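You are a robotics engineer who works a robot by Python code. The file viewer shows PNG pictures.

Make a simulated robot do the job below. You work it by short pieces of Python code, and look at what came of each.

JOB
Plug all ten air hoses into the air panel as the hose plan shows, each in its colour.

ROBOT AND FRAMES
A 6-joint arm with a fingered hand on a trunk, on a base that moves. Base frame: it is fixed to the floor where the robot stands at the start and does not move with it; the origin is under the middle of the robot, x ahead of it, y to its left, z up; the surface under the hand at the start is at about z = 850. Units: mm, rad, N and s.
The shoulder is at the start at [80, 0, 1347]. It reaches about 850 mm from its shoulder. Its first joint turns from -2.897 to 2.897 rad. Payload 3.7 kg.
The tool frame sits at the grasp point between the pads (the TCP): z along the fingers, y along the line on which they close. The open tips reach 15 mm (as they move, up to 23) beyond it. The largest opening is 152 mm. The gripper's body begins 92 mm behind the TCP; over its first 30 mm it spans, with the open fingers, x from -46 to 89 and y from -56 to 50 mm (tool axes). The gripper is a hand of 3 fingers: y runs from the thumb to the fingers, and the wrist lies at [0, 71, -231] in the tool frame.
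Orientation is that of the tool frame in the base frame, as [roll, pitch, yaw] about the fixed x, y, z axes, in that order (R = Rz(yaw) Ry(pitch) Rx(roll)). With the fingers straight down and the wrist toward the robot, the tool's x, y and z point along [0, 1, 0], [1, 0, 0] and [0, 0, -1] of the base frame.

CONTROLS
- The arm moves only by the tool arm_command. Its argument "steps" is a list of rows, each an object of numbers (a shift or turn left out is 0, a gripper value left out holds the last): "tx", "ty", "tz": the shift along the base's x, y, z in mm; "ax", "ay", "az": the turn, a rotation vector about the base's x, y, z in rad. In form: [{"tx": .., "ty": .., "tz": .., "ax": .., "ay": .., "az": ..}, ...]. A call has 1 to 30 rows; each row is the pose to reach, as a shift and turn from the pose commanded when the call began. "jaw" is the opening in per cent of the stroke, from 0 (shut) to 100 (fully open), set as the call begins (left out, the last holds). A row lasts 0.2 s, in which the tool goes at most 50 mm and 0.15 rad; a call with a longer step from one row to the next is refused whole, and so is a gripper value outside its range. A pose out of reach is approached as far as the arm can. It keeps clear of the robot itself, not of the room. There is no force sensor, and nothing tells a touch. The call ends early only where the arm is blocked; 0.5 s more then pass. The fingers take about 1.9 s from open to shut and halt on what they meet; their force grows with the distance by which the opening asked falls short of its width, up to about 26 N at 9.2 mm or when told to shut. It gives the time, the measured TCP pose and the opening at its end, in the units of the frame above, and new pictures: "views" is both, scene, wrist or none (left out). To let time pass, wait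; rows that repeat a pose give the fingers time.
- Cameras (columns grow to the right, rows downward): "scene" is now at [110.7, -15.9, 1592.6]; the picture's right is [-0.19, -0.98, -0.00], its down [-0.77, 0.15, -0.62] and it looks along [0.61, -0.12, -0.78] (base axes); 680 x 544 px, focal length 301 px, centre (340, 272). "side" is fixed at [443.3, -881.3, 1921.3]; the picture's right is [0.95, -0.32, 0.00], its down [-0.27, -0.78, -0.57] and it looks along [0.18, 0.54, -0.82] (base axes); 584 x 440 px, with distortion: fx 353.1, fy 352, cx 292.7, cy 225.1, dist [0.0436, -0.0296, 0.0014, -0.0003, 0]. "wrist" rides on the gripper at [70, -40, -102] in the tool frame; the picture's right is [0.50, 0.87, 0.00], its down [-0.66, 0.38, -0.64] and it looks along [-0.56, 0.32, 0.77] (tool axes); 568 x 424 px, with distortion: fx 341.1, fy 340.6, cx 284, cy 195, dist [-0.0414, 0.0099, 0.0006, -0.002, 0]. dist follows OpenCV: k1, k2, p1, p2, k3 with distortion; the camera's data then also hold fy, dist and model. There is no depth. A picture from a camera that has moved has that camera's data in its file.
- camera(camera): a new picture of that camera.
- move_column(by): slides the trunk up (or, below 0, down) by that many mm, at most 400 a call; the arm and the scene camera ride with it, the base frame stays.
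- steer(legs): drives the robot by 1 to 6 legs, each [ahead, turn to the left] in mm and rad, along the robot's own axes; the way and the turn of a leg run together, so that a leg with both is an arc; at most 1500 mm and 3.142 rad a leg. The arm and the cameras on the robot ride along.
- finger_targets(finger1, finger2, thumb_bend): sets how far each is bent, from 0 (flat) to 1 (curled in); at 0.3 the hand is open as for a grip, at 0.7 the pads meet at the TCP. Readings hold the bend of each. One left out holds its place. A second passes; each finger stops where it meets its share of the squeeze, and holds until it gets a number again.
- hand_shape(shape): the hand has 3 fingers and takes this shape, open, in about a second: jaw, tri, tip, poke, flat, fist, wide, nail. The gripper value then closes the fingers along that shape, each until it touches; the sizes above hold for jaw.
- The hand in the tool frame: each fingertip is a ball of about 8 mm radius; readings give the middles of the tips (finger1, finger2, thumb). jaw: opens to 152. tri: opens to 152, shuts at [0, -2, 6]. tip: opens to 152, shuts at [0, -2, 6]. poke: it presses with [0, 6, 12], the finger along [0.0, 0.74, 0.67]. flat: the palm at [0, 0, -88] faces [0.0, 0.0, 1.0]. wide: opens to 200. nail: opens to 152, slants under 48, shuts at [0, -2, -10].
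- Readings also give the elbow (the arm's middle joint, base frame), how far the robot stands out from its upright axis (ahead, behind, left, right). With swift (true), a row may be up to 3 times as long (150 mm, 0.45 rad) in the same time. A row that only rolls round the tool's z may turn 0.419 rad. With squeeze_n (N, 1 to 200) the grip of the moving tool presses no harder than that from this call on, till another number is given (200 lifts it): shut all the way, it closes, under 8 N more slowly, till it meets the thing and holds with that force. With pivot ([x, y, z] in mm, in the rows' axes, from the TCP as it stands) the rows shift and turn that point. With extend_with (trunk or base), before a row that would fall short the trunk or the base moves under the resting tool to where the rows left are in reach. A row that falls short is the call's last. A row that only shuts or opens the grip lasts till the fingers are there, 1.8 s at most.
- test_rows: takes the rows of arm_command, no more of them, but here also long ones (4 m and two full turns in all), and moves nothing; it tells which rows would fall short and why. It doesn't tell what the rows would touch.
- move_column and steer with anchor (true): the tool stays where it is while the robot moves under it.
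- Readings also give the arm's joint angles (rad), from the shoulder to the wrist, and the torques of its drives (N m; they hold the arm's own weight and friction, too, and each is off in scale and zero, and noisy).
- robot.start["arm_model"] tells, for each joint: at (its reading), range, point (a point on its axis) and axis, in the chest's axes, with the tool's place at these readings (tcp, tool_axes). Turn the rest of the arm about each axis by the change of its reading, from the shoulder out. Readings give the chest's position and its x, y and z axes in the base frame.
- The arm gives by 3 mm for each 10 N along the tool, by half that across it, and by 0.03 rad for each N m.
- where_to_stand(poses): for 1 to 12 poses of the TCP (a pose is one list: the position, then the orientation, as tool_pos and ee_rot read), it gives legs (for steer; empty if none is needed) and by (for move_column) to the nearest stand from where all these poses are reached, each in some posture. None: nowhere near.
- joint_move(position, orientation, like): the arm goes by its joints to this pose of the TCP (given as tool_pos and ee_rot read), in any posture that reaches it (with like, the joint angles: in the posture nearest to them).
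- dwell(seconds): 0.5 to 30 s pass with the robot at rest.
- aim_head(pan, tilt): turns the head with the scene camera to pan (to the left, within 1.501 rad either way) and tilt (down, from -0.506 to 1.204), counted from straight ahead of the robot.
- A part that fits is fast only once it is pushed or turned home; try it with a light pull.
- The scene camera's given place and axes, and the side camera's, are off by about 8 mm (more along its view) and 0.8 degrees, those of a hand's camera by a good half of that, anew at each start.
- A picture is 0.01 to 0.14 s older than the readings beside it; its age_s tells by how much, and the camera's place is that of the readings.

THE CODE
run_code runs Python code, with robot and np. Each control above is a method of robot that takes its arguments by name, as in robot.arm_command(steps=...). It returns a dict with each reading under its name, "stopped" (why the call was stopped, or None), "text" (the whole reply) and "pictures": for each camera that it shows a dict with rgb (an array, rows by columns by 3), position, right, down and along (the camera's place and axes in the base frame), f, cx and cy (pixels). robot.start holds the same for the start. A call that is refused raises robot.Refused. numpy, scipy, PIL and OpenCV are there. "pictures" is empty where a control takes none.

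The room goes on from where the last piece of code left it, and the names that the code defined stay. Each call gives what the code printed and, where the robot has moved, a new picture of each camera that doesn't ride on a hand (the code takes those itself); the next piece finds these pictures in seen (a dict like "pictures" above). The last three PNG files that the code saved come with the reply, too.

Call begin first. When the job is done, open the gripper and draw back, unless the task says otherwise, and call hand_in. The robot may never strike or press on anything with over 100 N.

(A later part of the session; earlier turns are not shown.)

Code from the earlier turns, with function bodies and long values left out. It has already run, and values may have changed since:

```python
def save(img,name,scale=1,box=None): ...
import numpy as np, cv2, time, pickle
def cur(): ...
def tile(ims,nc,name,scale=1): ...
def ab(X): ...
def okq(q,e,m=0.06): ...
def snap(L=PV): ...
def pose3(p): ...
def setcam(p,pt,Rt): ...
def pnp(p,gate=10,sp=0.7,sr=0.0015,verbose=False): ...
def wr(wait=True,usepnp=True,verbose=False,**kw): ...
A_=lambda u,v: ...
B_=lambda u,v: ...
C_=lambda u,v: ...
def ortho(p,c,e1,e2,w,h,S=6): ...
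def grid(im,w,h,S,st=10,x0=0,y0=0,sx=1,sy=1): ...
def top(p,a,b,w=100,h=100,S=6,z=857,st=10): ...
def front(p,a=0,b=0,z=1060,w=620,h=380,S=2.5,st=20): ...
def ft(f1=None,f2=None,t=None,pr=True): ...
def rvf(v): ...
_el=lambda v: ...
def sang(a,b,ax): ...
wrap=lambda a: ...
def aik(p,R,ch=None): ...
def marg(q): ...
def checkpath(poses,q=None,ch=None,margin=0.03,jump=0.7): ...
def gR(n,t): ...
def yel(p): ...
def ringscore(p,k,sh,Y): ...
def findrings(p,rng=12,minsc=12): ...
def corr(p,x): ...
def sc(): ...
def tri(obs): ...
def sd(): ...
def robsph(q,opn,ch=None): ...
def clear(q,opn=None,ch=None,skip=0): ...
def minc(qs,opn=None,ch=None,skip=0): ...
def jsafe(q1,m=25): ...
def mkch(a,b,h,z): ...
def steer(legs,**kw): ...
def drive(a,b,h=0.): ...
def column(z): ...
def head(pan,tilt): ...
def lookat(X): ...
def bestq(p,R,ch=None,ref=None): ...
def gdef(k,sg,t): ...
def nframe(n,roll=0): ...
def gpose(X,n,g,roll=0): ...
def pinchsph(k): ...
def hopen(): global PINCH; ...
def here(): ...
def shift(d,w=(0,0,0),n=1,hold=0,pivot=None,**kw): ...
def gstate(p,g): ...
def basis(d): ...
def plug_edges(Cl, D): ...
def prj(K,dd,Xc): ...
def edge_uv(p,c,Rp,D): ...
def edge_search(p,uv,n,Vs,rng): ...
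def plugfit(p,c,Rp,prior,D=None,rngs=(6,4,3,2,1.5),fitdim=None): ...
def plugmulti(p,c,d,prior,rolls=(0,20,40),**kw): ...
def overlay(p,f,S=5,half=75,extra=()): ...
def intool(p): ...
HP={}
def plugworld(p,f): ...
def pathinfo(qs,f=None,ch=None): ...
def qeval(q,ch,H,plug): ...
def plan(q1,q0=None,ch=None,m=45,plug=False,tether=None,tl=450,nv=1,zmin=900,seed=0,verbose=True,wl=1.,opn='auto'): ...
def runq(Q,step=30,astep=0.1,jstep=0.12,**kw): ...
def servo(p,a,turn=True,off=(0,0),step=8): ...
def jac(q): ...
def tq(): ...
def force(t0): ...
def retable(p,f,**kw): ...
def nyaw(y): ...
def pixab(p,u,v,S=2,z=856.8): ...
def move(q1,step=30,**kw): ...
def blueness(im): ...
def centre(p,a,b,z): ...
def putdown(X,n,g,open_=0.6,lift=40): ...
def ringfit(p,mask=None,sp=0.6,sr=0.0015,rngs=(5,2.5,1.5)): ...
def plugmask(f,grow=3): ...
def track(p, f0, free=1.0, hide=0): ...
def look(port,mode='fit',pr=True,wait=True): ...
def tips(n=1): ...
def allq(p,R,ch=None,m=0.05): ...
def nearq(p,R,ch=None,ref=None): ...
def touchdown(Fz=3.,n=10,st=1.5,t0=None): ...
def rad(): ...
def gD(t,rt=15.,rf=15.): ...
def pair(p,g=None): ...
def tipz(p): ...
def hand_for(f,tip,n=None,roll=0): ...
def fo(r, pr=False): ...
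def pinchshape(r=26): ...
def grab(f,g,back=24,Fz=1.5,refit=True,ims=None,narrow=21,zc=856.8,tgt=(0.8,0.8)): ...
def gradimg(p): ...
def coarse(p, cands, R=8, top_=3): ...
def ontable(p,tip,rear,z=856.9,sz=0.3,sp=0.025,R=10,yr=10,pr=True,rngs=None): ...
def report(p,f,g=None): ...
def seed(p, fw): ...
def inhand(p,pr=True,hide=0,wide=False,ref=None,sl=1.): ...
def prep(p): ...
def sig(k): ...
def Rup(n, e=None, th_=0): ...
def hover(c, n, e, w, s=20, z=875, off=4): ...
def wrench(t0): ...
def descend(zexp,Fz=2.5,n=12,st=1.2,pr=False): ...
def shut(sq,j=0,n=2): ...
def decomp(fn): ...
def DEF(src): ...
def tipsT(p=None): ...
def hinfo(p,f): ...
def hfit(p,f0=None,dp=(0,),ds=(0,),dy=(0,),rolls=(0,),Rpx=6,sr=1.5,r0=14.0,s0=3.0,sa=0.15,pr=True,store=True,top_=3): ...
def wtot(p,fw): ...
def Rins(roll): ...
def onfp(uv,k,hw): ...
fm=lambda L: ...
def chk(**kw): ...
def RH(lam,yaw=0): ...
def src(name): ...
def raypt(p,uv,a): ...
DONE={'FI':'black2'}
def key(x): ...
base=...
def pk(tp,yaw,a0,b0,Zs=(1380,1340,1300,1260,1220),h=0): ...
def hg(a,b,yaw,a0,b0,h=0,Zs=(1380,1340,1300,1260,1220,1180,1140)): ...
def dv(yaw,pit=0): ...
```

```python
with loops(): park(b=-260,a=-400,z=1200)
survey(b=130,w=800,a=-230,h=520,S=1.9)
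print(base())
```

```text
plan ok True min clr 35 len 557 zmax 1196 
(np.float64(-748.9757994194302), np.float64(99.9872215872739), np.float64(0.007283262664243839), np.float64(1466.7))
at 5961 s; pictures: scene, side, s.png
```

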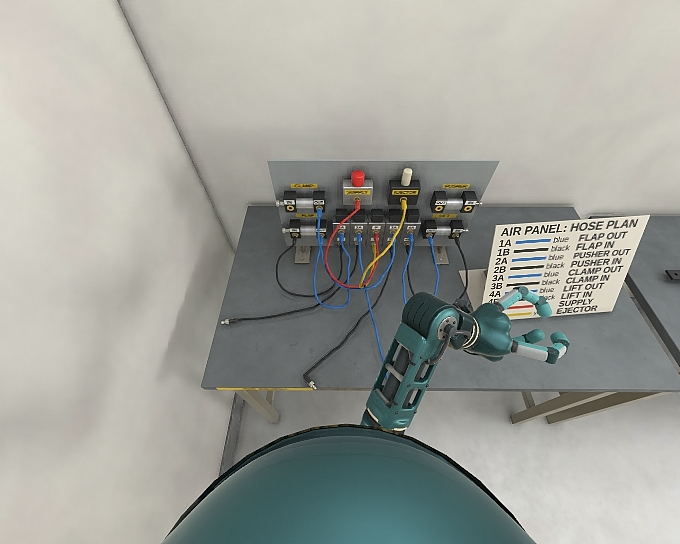

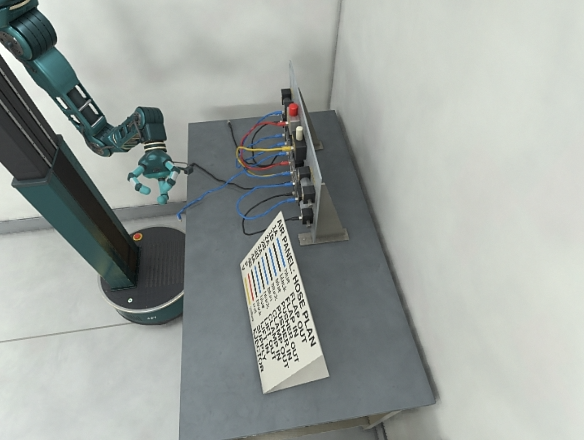

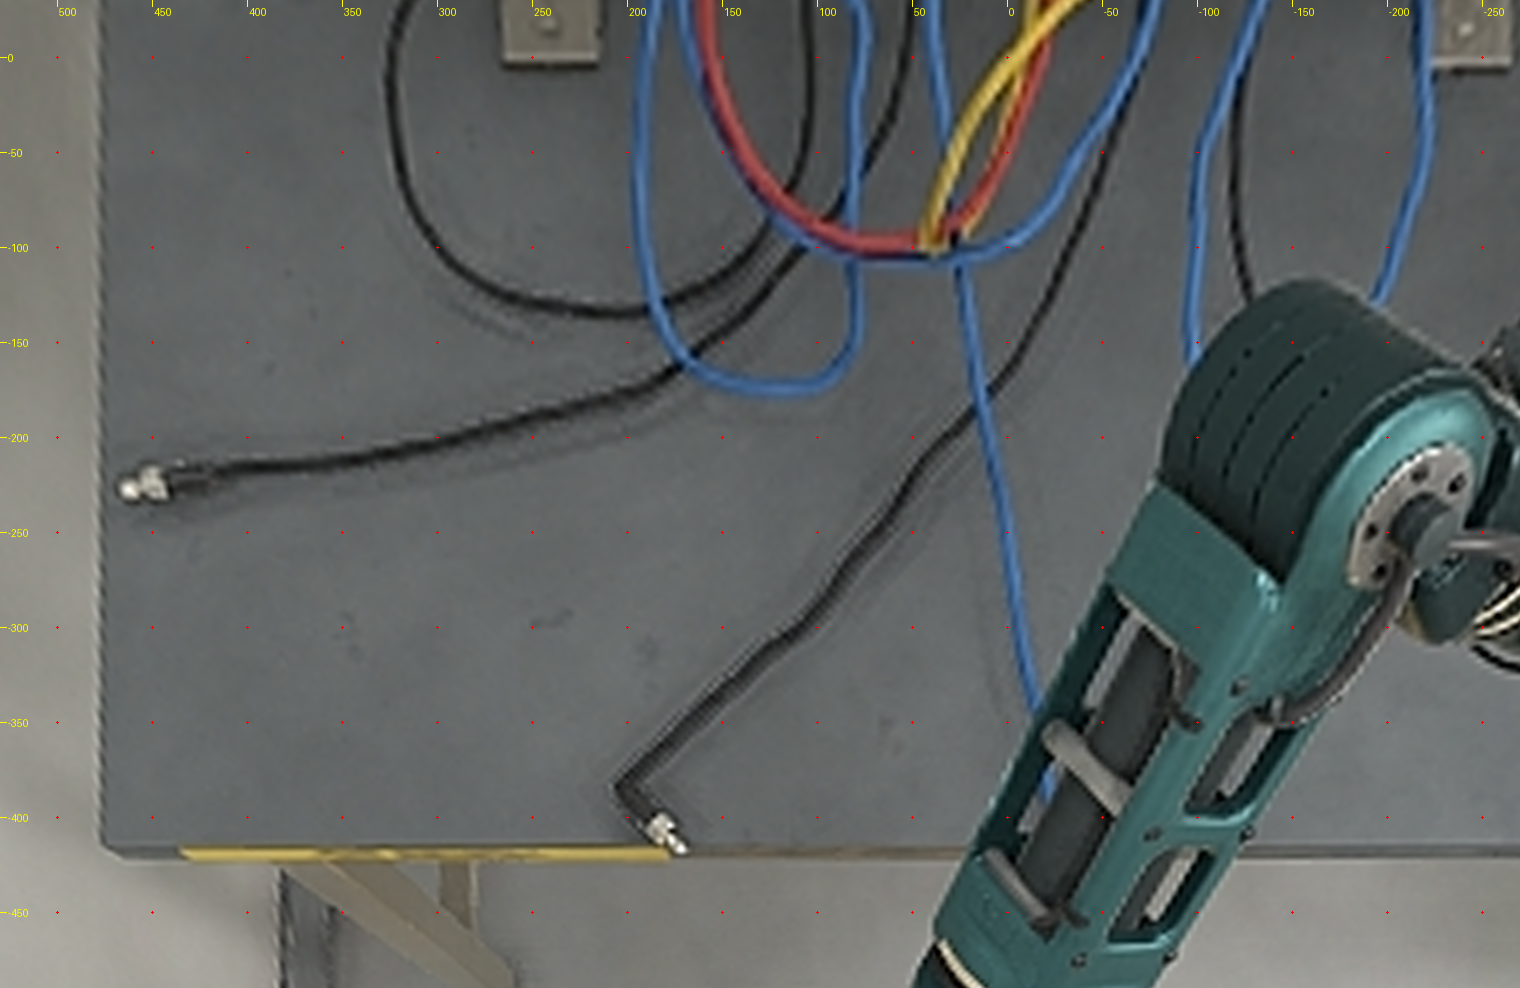

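```python
import inspect
for n in ['hoseposes','hoseplan','picklow','pickposes','npick','plugplan','topinch','beststand','insert','regrip','pins','hchk','toa','anchordrive','gostand']:
    try:
        r=src(n)
        if r is not None: print(r)
    except Exception as e:
        try: decomp(globals()[n])
        except Exception as e2: print(n,e,e2)
```

```text
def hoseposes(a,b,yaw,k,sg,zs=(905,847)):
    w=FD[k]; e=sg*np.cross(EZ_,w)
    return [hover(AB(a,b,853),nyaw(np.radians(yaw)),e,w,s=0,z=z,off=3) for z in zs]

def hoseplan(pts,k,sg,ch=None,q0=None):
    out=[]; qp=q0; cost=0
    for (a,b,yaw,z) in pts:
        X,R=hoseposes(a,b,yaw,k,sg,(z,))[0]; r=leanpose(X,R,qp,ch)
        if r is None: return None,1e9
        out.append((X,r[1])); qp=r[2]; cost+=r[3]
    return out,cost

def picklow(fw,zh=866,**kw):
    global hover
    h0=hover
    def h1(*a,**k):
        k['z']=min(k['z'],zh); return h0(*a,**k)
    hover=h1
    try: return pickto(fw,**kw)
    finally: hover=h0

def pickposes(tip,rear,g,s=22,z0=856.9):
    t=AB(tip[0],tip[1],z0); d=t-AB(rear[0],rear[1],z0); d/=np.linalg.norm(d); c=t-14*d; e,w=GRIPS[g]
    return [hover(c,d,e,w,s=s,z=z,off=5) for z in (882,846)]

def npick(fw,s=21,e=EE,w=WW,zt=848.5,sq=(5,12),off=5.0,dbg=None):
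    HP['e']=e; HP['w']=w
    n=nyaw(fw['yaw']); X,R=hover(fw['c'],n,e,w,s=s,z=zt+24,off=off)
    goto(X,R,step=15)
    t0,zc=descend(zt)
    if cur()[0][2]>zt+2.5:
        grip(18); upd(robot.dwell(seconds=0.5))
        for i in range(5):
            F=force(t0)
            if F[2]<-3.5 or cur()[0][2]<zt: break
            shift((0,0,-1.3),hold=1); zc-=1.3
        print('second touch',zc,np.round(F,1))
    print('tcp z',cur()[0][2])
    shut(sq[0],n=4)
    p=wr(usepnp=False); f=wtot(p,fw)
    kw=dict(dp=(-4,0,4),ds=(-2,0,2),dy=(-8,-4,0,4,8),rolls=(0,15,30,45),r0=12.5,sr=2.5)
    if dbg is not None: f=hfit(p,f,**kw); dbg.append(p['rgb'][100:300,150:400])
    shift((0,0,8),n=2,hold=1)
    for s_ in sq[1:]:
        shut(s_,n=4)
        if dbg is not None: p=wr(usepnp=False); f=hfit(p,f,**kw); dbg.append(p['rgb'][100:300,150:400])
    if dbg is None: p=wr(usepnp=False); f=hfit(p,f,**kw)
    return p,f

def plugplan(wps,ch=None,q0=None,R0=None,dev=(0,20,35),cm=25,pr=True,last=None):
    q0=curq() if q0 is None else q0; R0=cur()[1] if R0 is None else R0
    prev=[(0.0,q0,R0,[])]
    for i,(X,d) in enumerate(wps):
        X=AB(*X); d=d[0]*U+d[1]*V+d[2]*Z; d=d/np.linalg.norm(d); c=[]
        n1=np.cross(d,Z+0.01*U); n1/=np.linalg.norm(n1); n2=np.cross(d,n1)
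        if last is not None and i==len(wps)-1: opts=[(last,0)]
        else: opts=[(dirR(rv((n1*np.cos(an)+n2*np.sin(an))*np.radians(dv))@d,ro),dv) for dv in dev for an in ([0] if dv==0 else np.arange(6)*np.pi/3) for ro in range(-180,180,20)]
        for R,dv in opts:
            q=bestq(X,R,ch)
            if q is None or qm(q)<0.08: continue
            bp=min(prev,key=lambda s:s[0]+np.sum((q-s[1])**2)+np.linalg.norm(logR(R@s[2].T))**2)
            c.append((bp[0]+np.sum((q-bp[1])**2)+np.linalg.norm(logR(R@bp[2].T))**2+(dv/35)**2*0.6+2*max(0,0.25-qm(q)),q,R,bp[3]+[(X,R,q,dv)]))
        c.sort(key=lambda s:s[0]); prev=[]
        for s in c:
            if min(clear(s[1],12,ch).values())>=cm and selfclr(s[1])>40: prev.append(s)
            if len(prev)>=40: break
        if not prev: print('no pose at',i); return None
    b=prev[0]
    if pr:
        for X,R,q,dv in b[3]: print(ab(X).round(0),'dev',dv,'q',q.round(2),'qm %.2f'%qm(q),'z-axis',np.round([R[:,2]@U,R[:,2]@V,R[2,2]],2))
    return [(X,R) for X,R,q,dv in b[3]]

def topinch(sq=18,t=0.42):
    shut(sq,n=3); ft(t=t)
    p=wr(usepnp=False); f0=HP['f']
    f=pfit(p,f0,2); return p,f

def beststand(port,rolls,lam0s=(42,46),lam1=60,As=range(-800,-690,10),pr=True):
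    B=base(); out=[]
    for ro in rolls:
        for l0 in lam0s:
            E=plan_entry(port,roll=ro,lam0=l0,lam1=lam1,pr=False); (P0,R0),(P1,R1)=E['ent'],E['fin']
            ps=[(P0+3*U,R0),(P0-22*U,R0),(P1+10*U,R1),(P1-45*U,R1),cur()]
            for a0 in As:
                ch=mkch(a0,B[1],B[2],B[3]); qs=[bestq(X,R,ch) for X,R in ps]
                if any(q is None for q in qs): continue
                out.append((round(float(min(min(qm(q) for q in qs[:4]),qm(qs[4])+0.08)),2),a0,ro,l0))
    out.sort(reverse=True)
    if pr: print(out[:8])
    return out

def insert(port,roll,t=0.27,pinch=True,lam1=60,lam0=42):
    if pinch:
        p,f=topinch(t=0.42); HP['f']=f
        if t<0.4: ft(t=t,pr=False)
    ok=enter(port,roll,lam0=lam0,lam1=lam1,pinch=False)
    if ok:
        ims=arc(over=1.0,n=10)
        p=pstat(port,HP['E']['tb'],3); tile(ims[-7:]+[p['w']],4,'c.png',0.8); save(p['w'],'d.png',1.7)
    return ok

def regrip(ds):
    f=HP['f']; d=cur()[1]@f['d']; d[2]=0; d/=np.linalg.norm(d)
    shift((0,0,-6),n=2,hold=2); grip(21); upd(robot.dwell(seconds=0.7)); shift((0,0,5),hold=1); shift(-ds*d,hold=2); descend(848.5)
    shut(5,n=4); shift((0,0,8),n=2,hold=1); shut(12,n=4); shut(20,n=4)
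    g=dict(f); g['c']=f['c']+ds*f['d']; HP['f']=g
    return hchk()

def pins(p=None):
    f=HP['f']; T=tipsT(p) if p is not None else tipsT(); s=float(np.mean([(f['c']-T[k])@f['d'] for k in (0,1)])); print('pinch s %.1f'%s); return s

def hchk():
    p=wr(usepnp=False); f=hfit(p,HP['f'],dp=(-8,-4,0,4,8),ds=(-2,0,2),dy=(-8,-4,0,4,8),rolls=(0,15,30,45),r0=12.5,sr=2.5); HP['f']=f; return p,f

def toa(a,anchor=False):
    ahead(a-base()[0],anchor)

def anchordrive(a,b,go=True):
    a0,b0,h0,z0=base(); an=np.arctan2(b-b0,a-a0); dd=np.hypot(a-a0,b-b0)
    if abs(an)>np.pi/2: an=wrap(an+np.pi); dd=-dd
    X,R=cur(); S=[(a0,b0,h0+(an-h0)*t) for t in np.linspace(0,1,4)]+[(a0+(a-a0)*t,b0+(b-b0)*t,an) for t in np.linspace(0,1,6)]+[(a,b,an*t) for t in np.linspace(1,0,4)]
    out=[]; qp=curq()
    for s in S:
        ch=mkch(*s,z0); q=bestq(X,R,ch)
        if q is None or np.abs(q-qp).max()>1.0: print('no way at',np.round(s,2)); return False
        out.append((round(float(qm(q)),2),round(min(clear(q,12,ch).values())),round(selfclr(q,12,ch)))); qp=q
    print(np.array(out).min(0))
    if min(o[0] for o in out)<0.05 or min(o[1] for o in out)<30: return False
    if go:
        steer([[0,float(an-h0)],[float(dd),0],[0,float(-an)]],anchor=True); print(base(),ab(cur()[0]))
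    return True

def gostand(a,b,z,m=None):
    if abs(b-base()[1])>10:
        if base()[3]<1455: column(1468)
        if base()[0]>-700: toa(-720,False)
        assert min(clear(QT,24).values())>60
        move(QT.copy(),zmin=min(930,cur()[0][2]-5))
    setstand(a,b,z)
at 5961 s; pictures: none, as the robot has not moved
```

```python
def tr(a,b,yaw,L=48): return (a,b),(a-L*np.cos(np.radians(yaw)),b-L*np.sin(np.radians(yaw)))
for (a,b,y) in [(-350,300,116),(-335,305,110),(-320,310,105)]:
    print(a,b,y); picksearch(*tr(a,b,y),As=(-800,-780,-760,-740,-700),Bs=(100,180),Zs=(1467,1420),gs='A',top_=4)
for ro in (-20,-10,0,10):
    print(ro,[ (b0,a0,np.round(insmarg('CI',ro,mkch(a0,b0,0,1467)),2)) for b0 in (100,180) for a0 in (-780,-760,-740)])
print(nomclr('CI',list(DONE),rolls=(-30,-20,-10,0,10,20)))
```

```text
-350 300 116
(40.0, 'A', -800, 180, 0, 1467, 0.2, 'wallL', 218)
(36.1, 'A', -780, 180, 0, 1467, 0.16, 'wallL', 218)
(33.2, 'A', -780, 100, 0, 1467, 0.13, 'wallL', 218)
(32.6, 'A', -760, 180, 0, 1467, 0.13, 'wallL', 218)
-335 305 110
(38.3, 'A', -800, 180, 0, 1467, 0.18, 'wallL', 215)
(33.5, 'A', -780, 180, 0, 1467, 0.14, 'wallL', 215)
(29.5, 'A', -760, 180, 0, 1467, 0.09, 'wallL', 215)
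(28.7, 'A', -780, 100, 0, 1467, 0.09, 'wallL', 215)
-320 310 105
(32.7, 'A', -780, 180, 0, 1467, 0.13, 'wallL', 212)
(28.5, 'A', -800, 180, 0, 1467, 0.09, 'wallL', 212)
(28.3, 'A', -760, 100, 0, 1467, 0.08, 'wallL', 212)
(28.0, 'A', -760, 180, 0, 1467, 0.08, 'wallL', 212)
-20 [(100, -780, np.int64(-1)), (100, -760, np.float64(0.07)), (100, -740, np.float64(0.07)), (180, -780, np.float64(0.12)), (180, -760, np.float64(0.11)), (180, -740, np.float64(0.06))]
-10 [(100, -780, np.int64(-1)), (100, -760, np.float64(0.13)), (100, -740, np.float64(0.07)), (180, -780, np.float64(0.15)), (180, -760, np.float64(0.1)), (180, -740, np.float64(0.05))]
0 [(100, -780, np.float64(0.14)), (100, -760, np.float64(0.14)), (100, -740, np.float64(0.09)), (180, -780, np.float64(0.16)), (180, -760, np.float64(0.1)), (180, -740, np.float64(0.05))]
10 [(100, -780, np.float64(0.2)), (100, -760, np.float64(0.18)), (100, -740, np.float64(0.13)), (180, -780, np.float64(0.18)), (180, -760, np.float64(0.12)), (180, -740, np.float64(0.07))]
CI ['-30: 36(CO f1.1)/45', '-20: 32(CO f1.1)/46', '-10: 24(CO f1.2)/40', '0: 17(CO f1.2)/30', '10: 12(CO f1.2)/20', '20: 10(CO f1.2)/10']
None
at 5961 s; pictures: none, as the robot has not moved
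```

```python
pts=[(-355,169,131),(-355,169,131,890),(-345,185,128,922),(-330,245,116,922),(-328,250,116,890),(-310,213,116,856)]
o=hosestand(pts,As=(-820,-800,-780,-760,-740,-700),Zs=(1467,1420))
```

```text
[(-9, -760, 99, 1467, 0, 1), (-9, -740, 99, 1467, 0, 1), (-8, -780, 99, 1467, 0, 1), (-8, -780, 99, 1467, 1, 1), (-8, -760, 99, 1467, 1, 1), (-8, -740, 99, 1467, 1, 1), (-7, -800, 99, 1467, 0, 1), (-7, -800, 99, 1467, 1, 1)]
at 5961 s; pictures: none, as the robot has not moved
```

```python
toa(-772,False)
with loops(): p=hoseat(-355,169,131,0,1)
save(p['rgb'],'b.png',1.3); print(base())
```

```text
plan ok True min clr 40 len 526 zmax 1199 
(np.float64(-772.3558154388796), np.float64(99.86535719424482), np.float64(0.007283262664243839), np.float64(1466.0))
at 5975 s; pictures: scene, side, a.png, b.png
```

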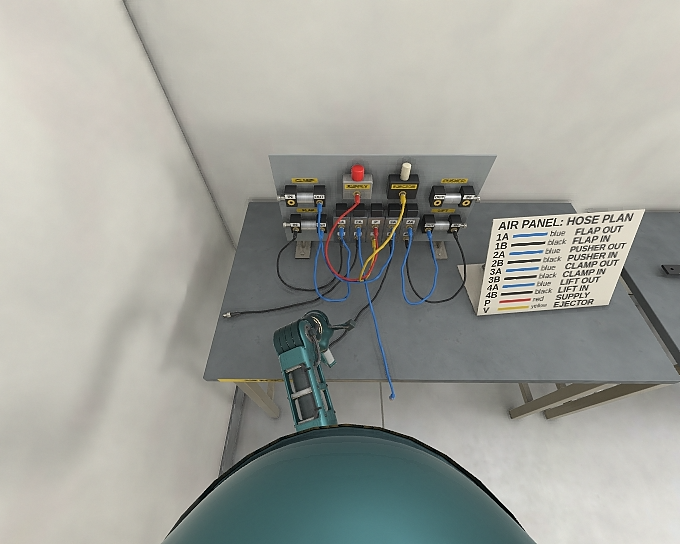

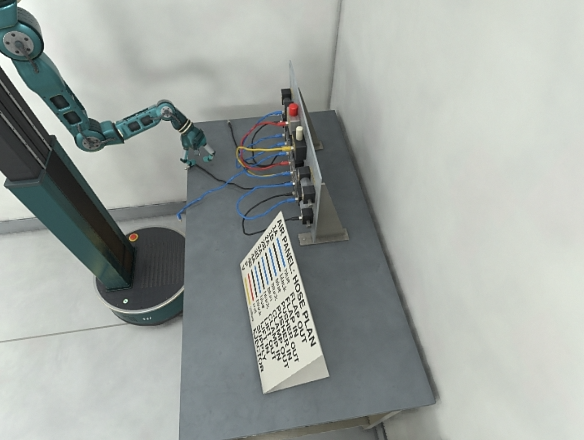

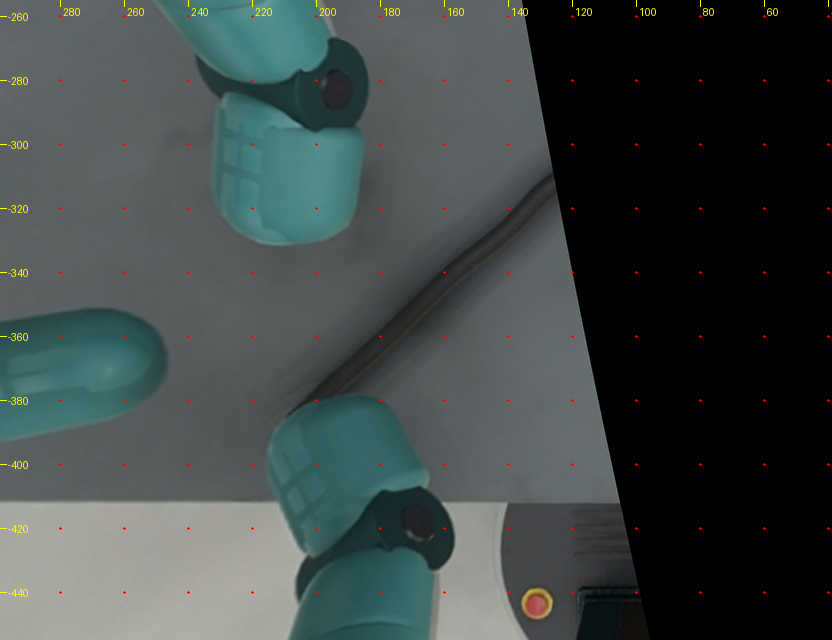

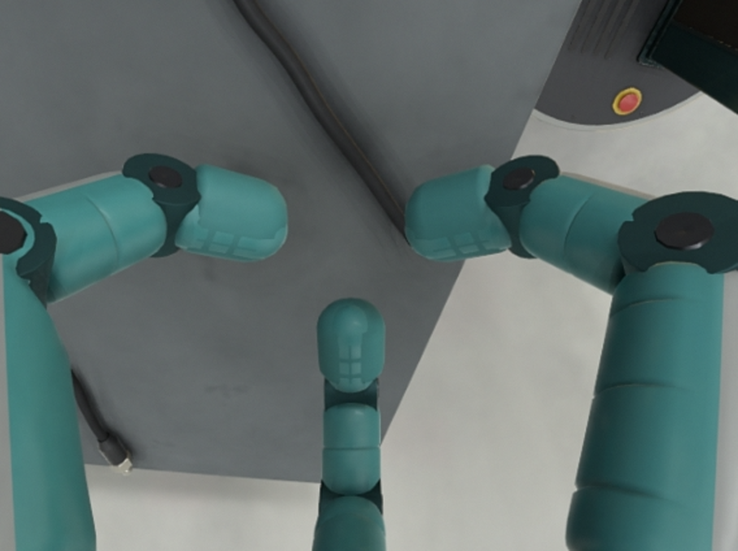

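```python
hosegrab(-352,172,131)
hosepath([(-352,172,131,890),(-345,187,128,922)])
p=wr(usepnp=False); save(p['rgb'],'b.png',1.3); zoomside()
```

```text
touch at cmd z 846.6 [ 0.3  0.3 -2.8]
opening 4.4 [[10.8, 6.1, -9.4], [-11.1, 6.1, -9.5], [0.2, -11.0, -8.7]]
opening 5.2
lean 0
at 5985 s; pictures: scene, side, b.png, z.png
```

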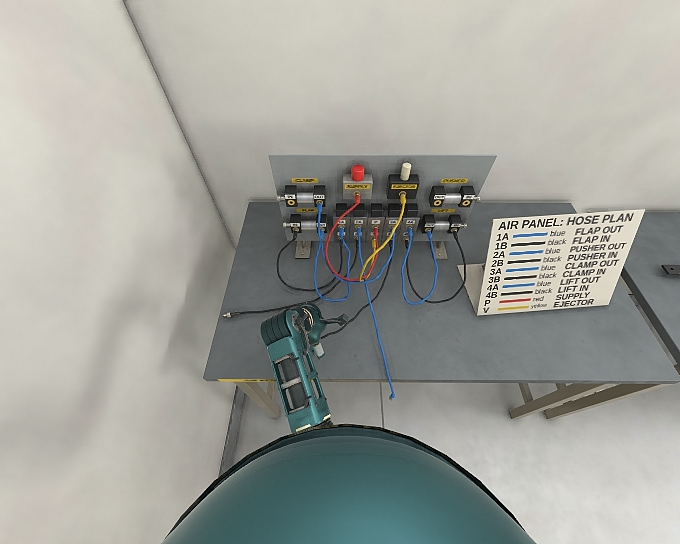

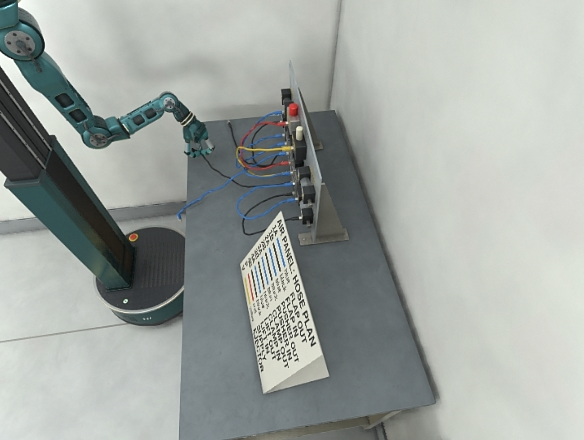

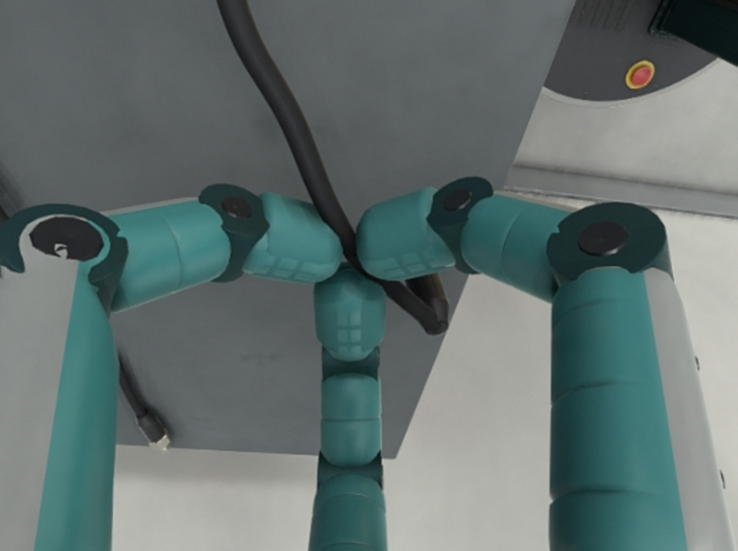

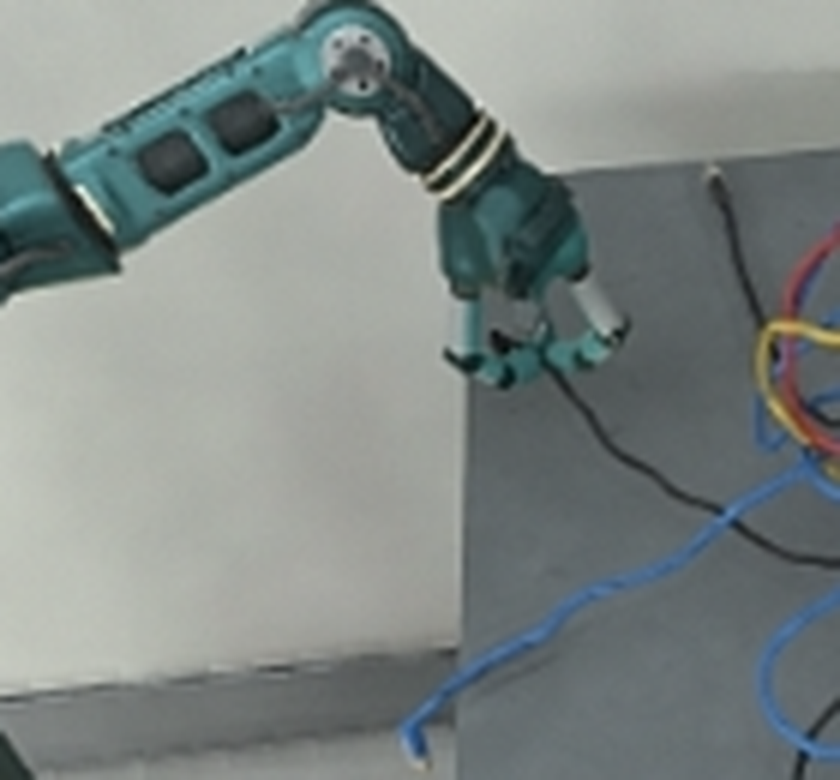

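```python
hosepath([(-326,248,104,922),(-324,254,104,890)])
p1=wr(usepnp=False)
hosepath([(-310,214,104,856)],step=8)
p2=wr(usepnp=False); tile([p1['rgb'],p2['rgb']],2,'b.png',1.0)
```

```text
lean 0
lean 0
at 5993 s; pictures: scene, side, b.png
```

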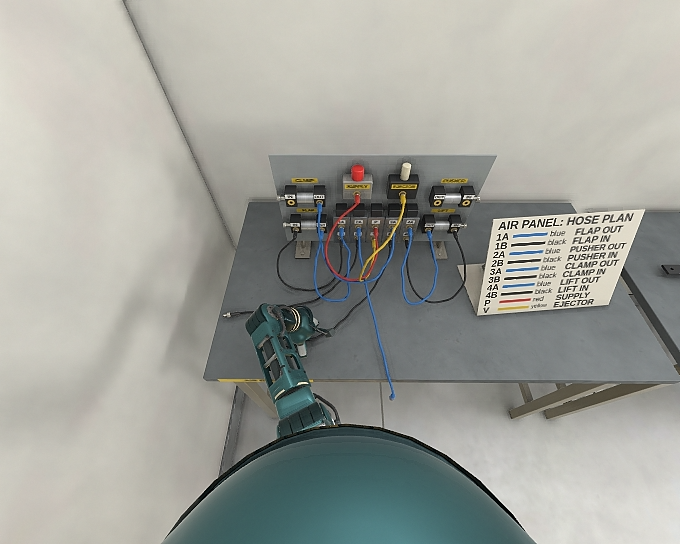

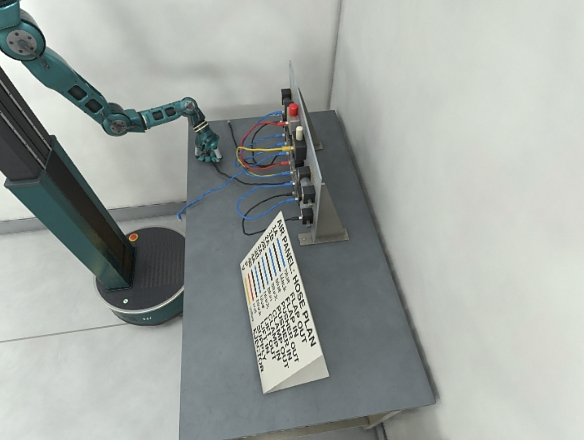

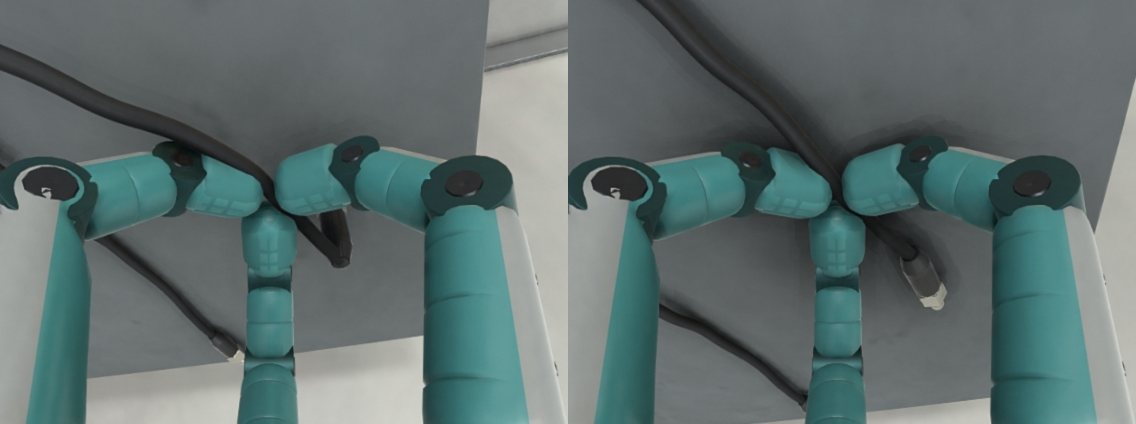

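```python
hosedrop()
p=wr(usepnp=False); save(top(p,-330,250,260,200,3.2,z=856,st=20),'a.png',1); save(p['rgb'],'b.png',1.2)
```

```text
at 5997 s; pictures: scene, side, a.png, b.png
```

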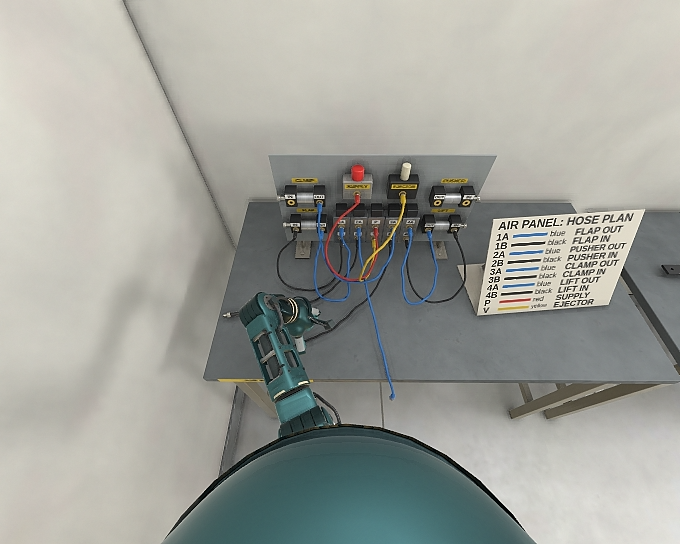

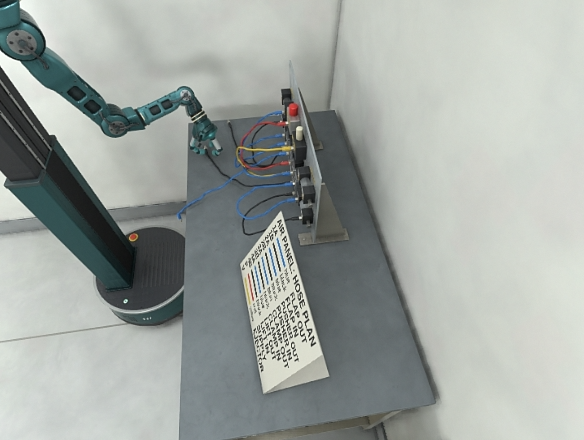

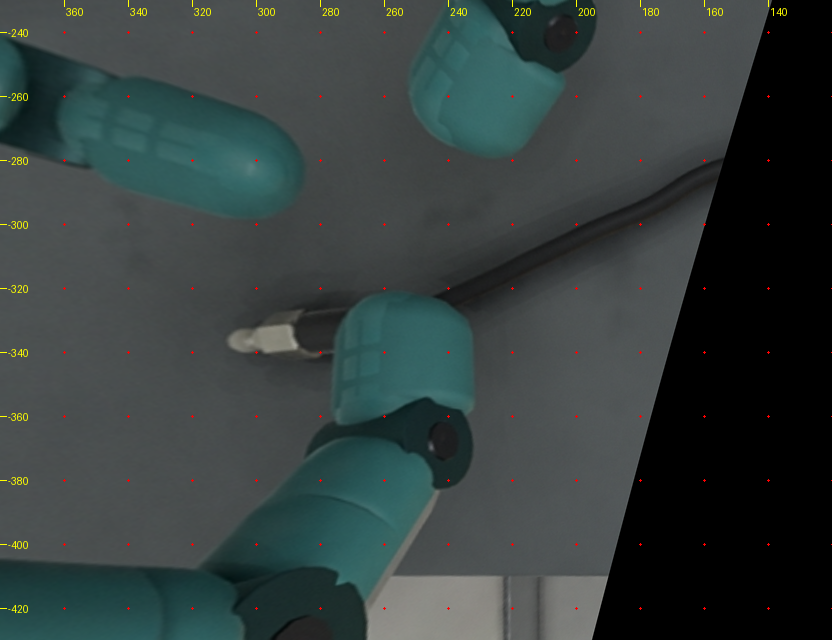

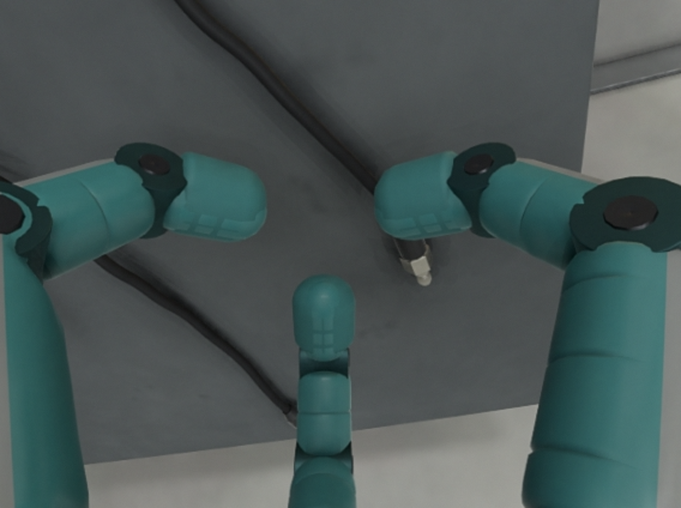

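```python
tip,rear=tr(-336,309,95)
picksearch(tip,rear,As=(-820,-800,-780,-760,-740,-700),Bs=(100,),Zs=(1467,1420),gs='A',top_=4)
picksearch(tip,rear,As=(-820,-800,-780,-760,-740,-700),Bs=(180,220,260),Zs=(1467,1420),gs='A',top_=8)
print(GRIPS)
for ro in (-10,0):
    print(ro,[ (b0,a0,float(np.round(insmarg('CI',ro,mkch(a0,b0,0,1467)),2))) for b0 in (220,260) for a0 in (-800,-780,-760)])
```

```text
(23.2, 'A', -780, 100, 0, 1467, 0.03, 'wallL', 217)
(35.6, 'A', -820, 260, 0, 1467, 0.16, 'wallL', 217)
(32.8, 'A', -820, 220, 0, 1467, 0.13, 'wallL', 217)
(30.9, 'A', -800, 260, 0, 1467, 0.11, 'wallL', 217)
(27.7, 'A', -800, 220, 0, 1467, 0.08, 'wallL', 217)
(27.1, 'A', -780, 260, 0, 1467, 0.07, 'wallL', 217)
(26.2, 'A', -800, 180, 0, 1467, 0.06, 'wallL', 217)
(24.0, 'A', -760, 260, 0, 1467, 0.04, 'wallL', 217)
(23.4, 'A', -780, 220, 0, 1467, 0.03, 'wallL', 217)
{'A': (array([ 0.5  ,  0.866, -0.   ]), array([-0.866,  0.5  ,  0.   ])), 'B': (array([-0.5  ,  0.866,  0.   ]), array([0.866, 0.5  , 0.   ])), 'C': (array([-0.5  , -0.866,  0.   ]), array([-0.866,  0.5  ,  0.   ])), 'D': (array([ 0.5  , -0.866,  0.   ]), array([0.866, 0.5  , 0.   ])), 'E': (array([1., 0., 0.]), array([ 0., -1.,  0.])), 'F': (array([-1.,  0.,  0.]), array([ 0., -1.,  0.]))}
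-10 [(220, -800, 0.08), (220, -780, 0.15), (220, -760, 0.1), (260, -800, 0.11), (260, -780, 0.15), (260, -760, 0.1)]
0 [(220, -800, 0.11), (220, -780, 0.15), (220, -760, 0.1), (260, -800, 0.11), (260, -780, 0.15), (260, -760, 0.09)]
at 5997 s; pictures: none, as the robot has not moved
```

```python
with loops(): gostand(-815,250,1467)
print(base())
with loops(): p,fw=gohover(tip,rear,'A')
```

```text
plan ok True min clr 37 len 193 zmax 1061 
base [-933.27   187.239    0.504 1465.3  ]
base [-813.734  251.226   -0.005 1464.9  ]
(np.float64(-813.7341228258566), np.float64(251.22613704751072), np.float64(-0.005131867572386373), np.float64(1464.9))
plan ok True min clr 42 len 174 zmax 1060 
table plug c [-334.3  289.1  856.6] yaw 95.1 pitch 1.4 score 0.66 n 52 [0.0, 0.72, 0.65, 0.46]
at 6023 s; pictures: scene, side
```

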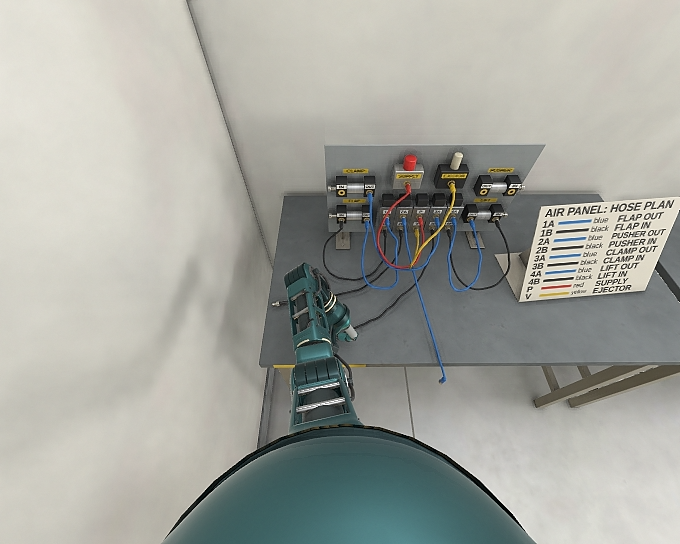

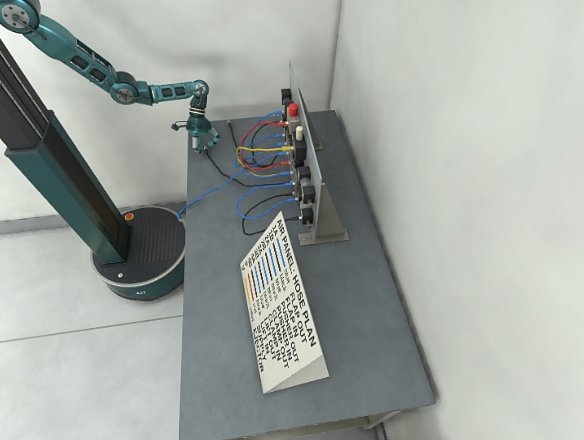

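```python
save(p['rgb'],'b.png',1.4); save(top(p,-334,285,120,100,7,z=856.6,st=10),'a.png',1); src('ontable')
print(src('ontable'))
```

```text
Traceback (most recent call last):
  File "code684", line 1, in <module>
    save(p['rgb'],'b.png',1.4); save(top(p,-334,285,120,100,7,z=856.6,st=10),'a.png',1); src('ontable')
                                                                                         ~~~^^^^^^^^^^^
  File "code159", line 3, in src
    t=SRC[name]; m=ast.parse(t)
      ~~~^^^^^^
KeyError: 'ontable'
at 6023 s; pictures: b.png, a.png
```

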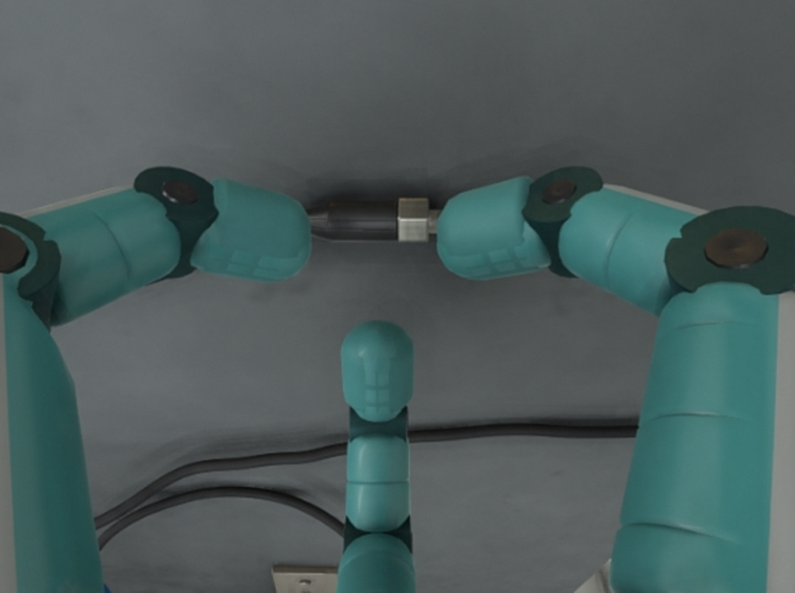

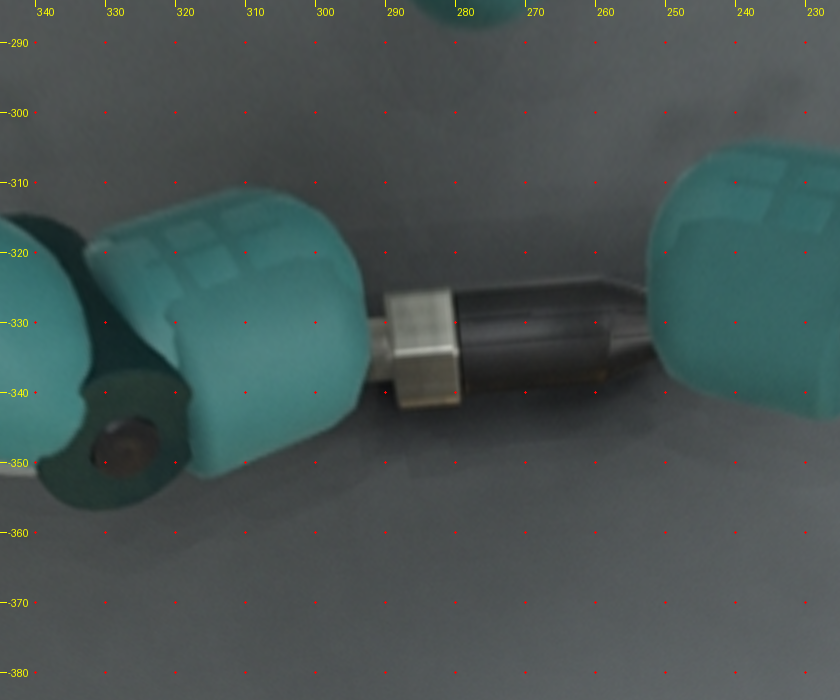

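```python
p,f=dopick(fw,s=23.5); HP['f']=f; pins(p); save(p['rgb'],'b.png',1.4)
```

```text
touch at cmd z 846.1 [ 0.1 -0.2 -4.2]
tcp z 849.3
opening 19.6 [[13.4, 8.0, -10.7], [-14.3, 9.3, -11.3], [-0.8, -17.7, -11.5]]
opening 15.2 [[10.3, 6.3, -11.8], [-15.2, 8.0, -9.6], [0.7, -13.5, -12.5]]
opening 12.3 [[9.1, 4.9, -11.6], [-14.5, 9.0, -9.9], [-0.2, -11.8, -12.0]]
hand: pivot -6.4 side 8.8 s 24.1 out 2.6 offw 3.6 | tips s [16.4 20.9 34.9] r [12.  10.8 10.9] score 0.68 n 37 [0.7, 0.73, 0.94, 0.88]
pinch s 18.6
at 6032 s; pictures: scene, side, b.png
```

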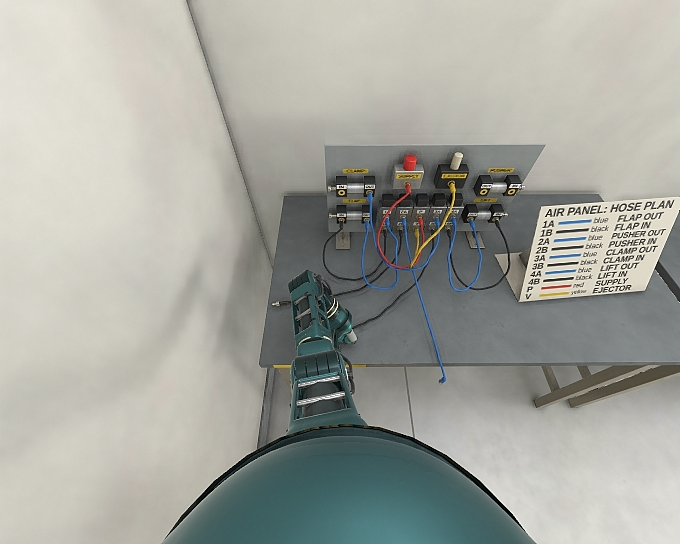

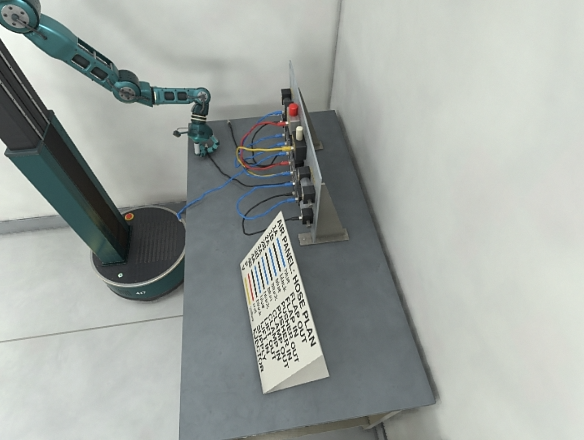

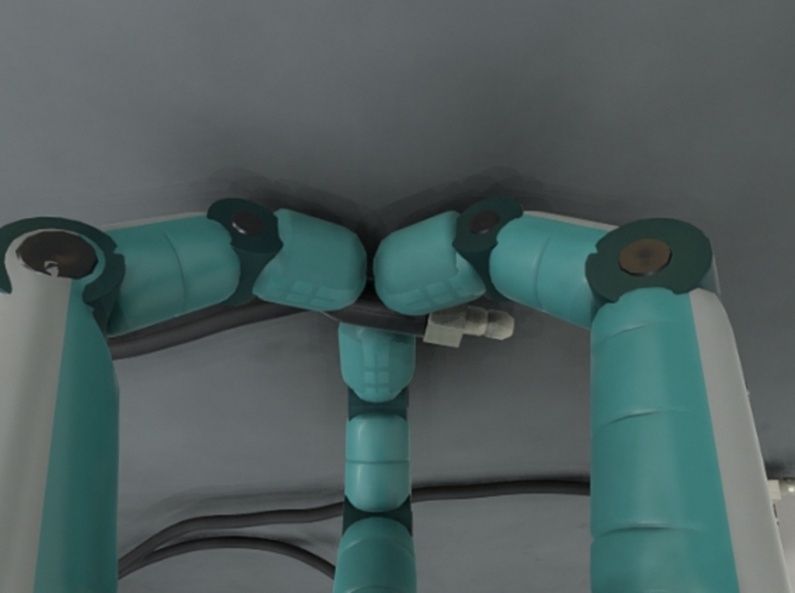

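```python
p,f=regrip(4); pins(p); save(p['rgb'],'b.png',1.4); print(cur()[0])
```

```text
touch at cmd z 846.1 [ 0.1 -0.3 -3.4]
opening 16.5 [[13.0, 7.7, -10.4], [-14.1, 7.7, -10.2], [0.1, -15.1, -11.0]]
opening 12.3 [[11.2, 6.1, -11.8], [-13.5, 8.7, -10.1], [-0.7, -13.9, -10.7]]
opening 11.8 [[11.2, 6.1, -11.8], [-13.5, 8.7, -10.1], [0.1, -13.1, -11.2]]
hand: pivot -1.0 side 16.3 s 31.2 out 3.0 offw 3.4 | tips s [23.  26.4 44.3] r [14.3 11.   8.3] score 0.82 n 43 [0.81, 0.77, 0.93, 1.0]
pinch s 24.7
[464.8 310.8 854.1]
at 6045 s; pictures: scene, side, b.png
```

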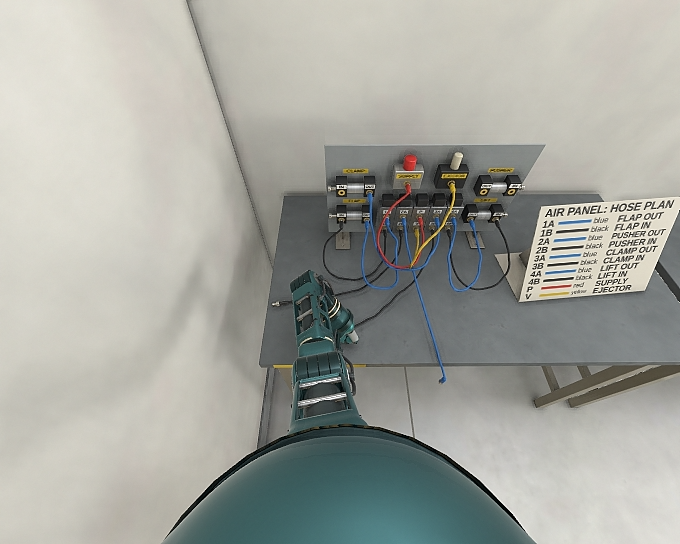

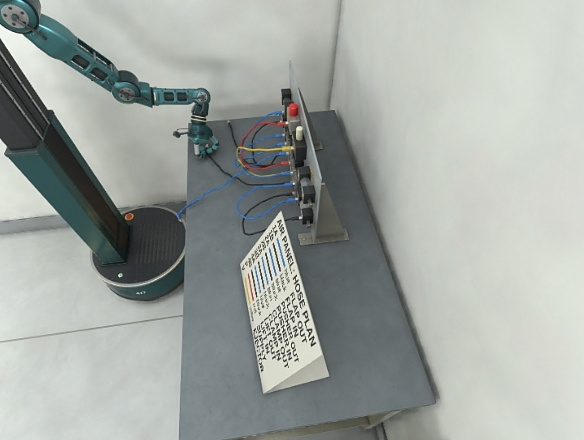

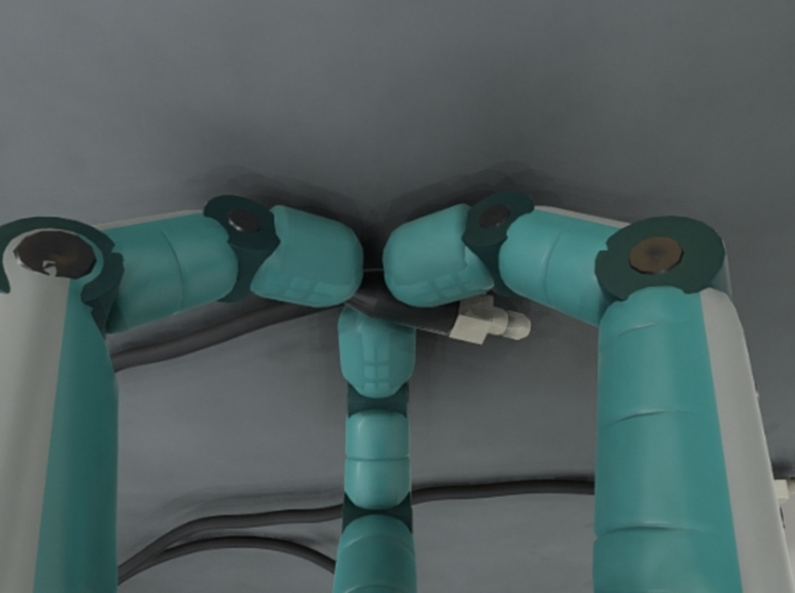

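```python
p,f=regrip(-2.5); pins(p); save(p['rgb'],'b.png',1.4); print(cur()[0])
```

```text
touch at cmd z 846.1 [-0.  -0.1 -3.9]
opening 16.1 [[12.7, 7.5, -10.9], [-14.1, 8.0, -9.9], [-0.1, -15.5, -10.1]]
opening 14.1 [[11.5, 7.2, -12.1], [-12.6, 7.6, -10.3], [-0.1, -14.4, -10.5]]
opening 11.5 [[10.2, 5.5, -11.8], [-12.6, 7.6, -10.3], [-1.0, -11.9, -11.4]]
hand: pivot -2.6 side 19.5 s 32.8 out 3.2 offw 3.8 | tips s [25.7 27.9 44.9] r [14.6  8.9  7.5] score 0.75 n 53 [0.8, 0.68, 0.84, 0.97]
pinch s 26.8
[464.9 311.8 854.6]
at 6058 s; pictures: scene, side, b.png
```

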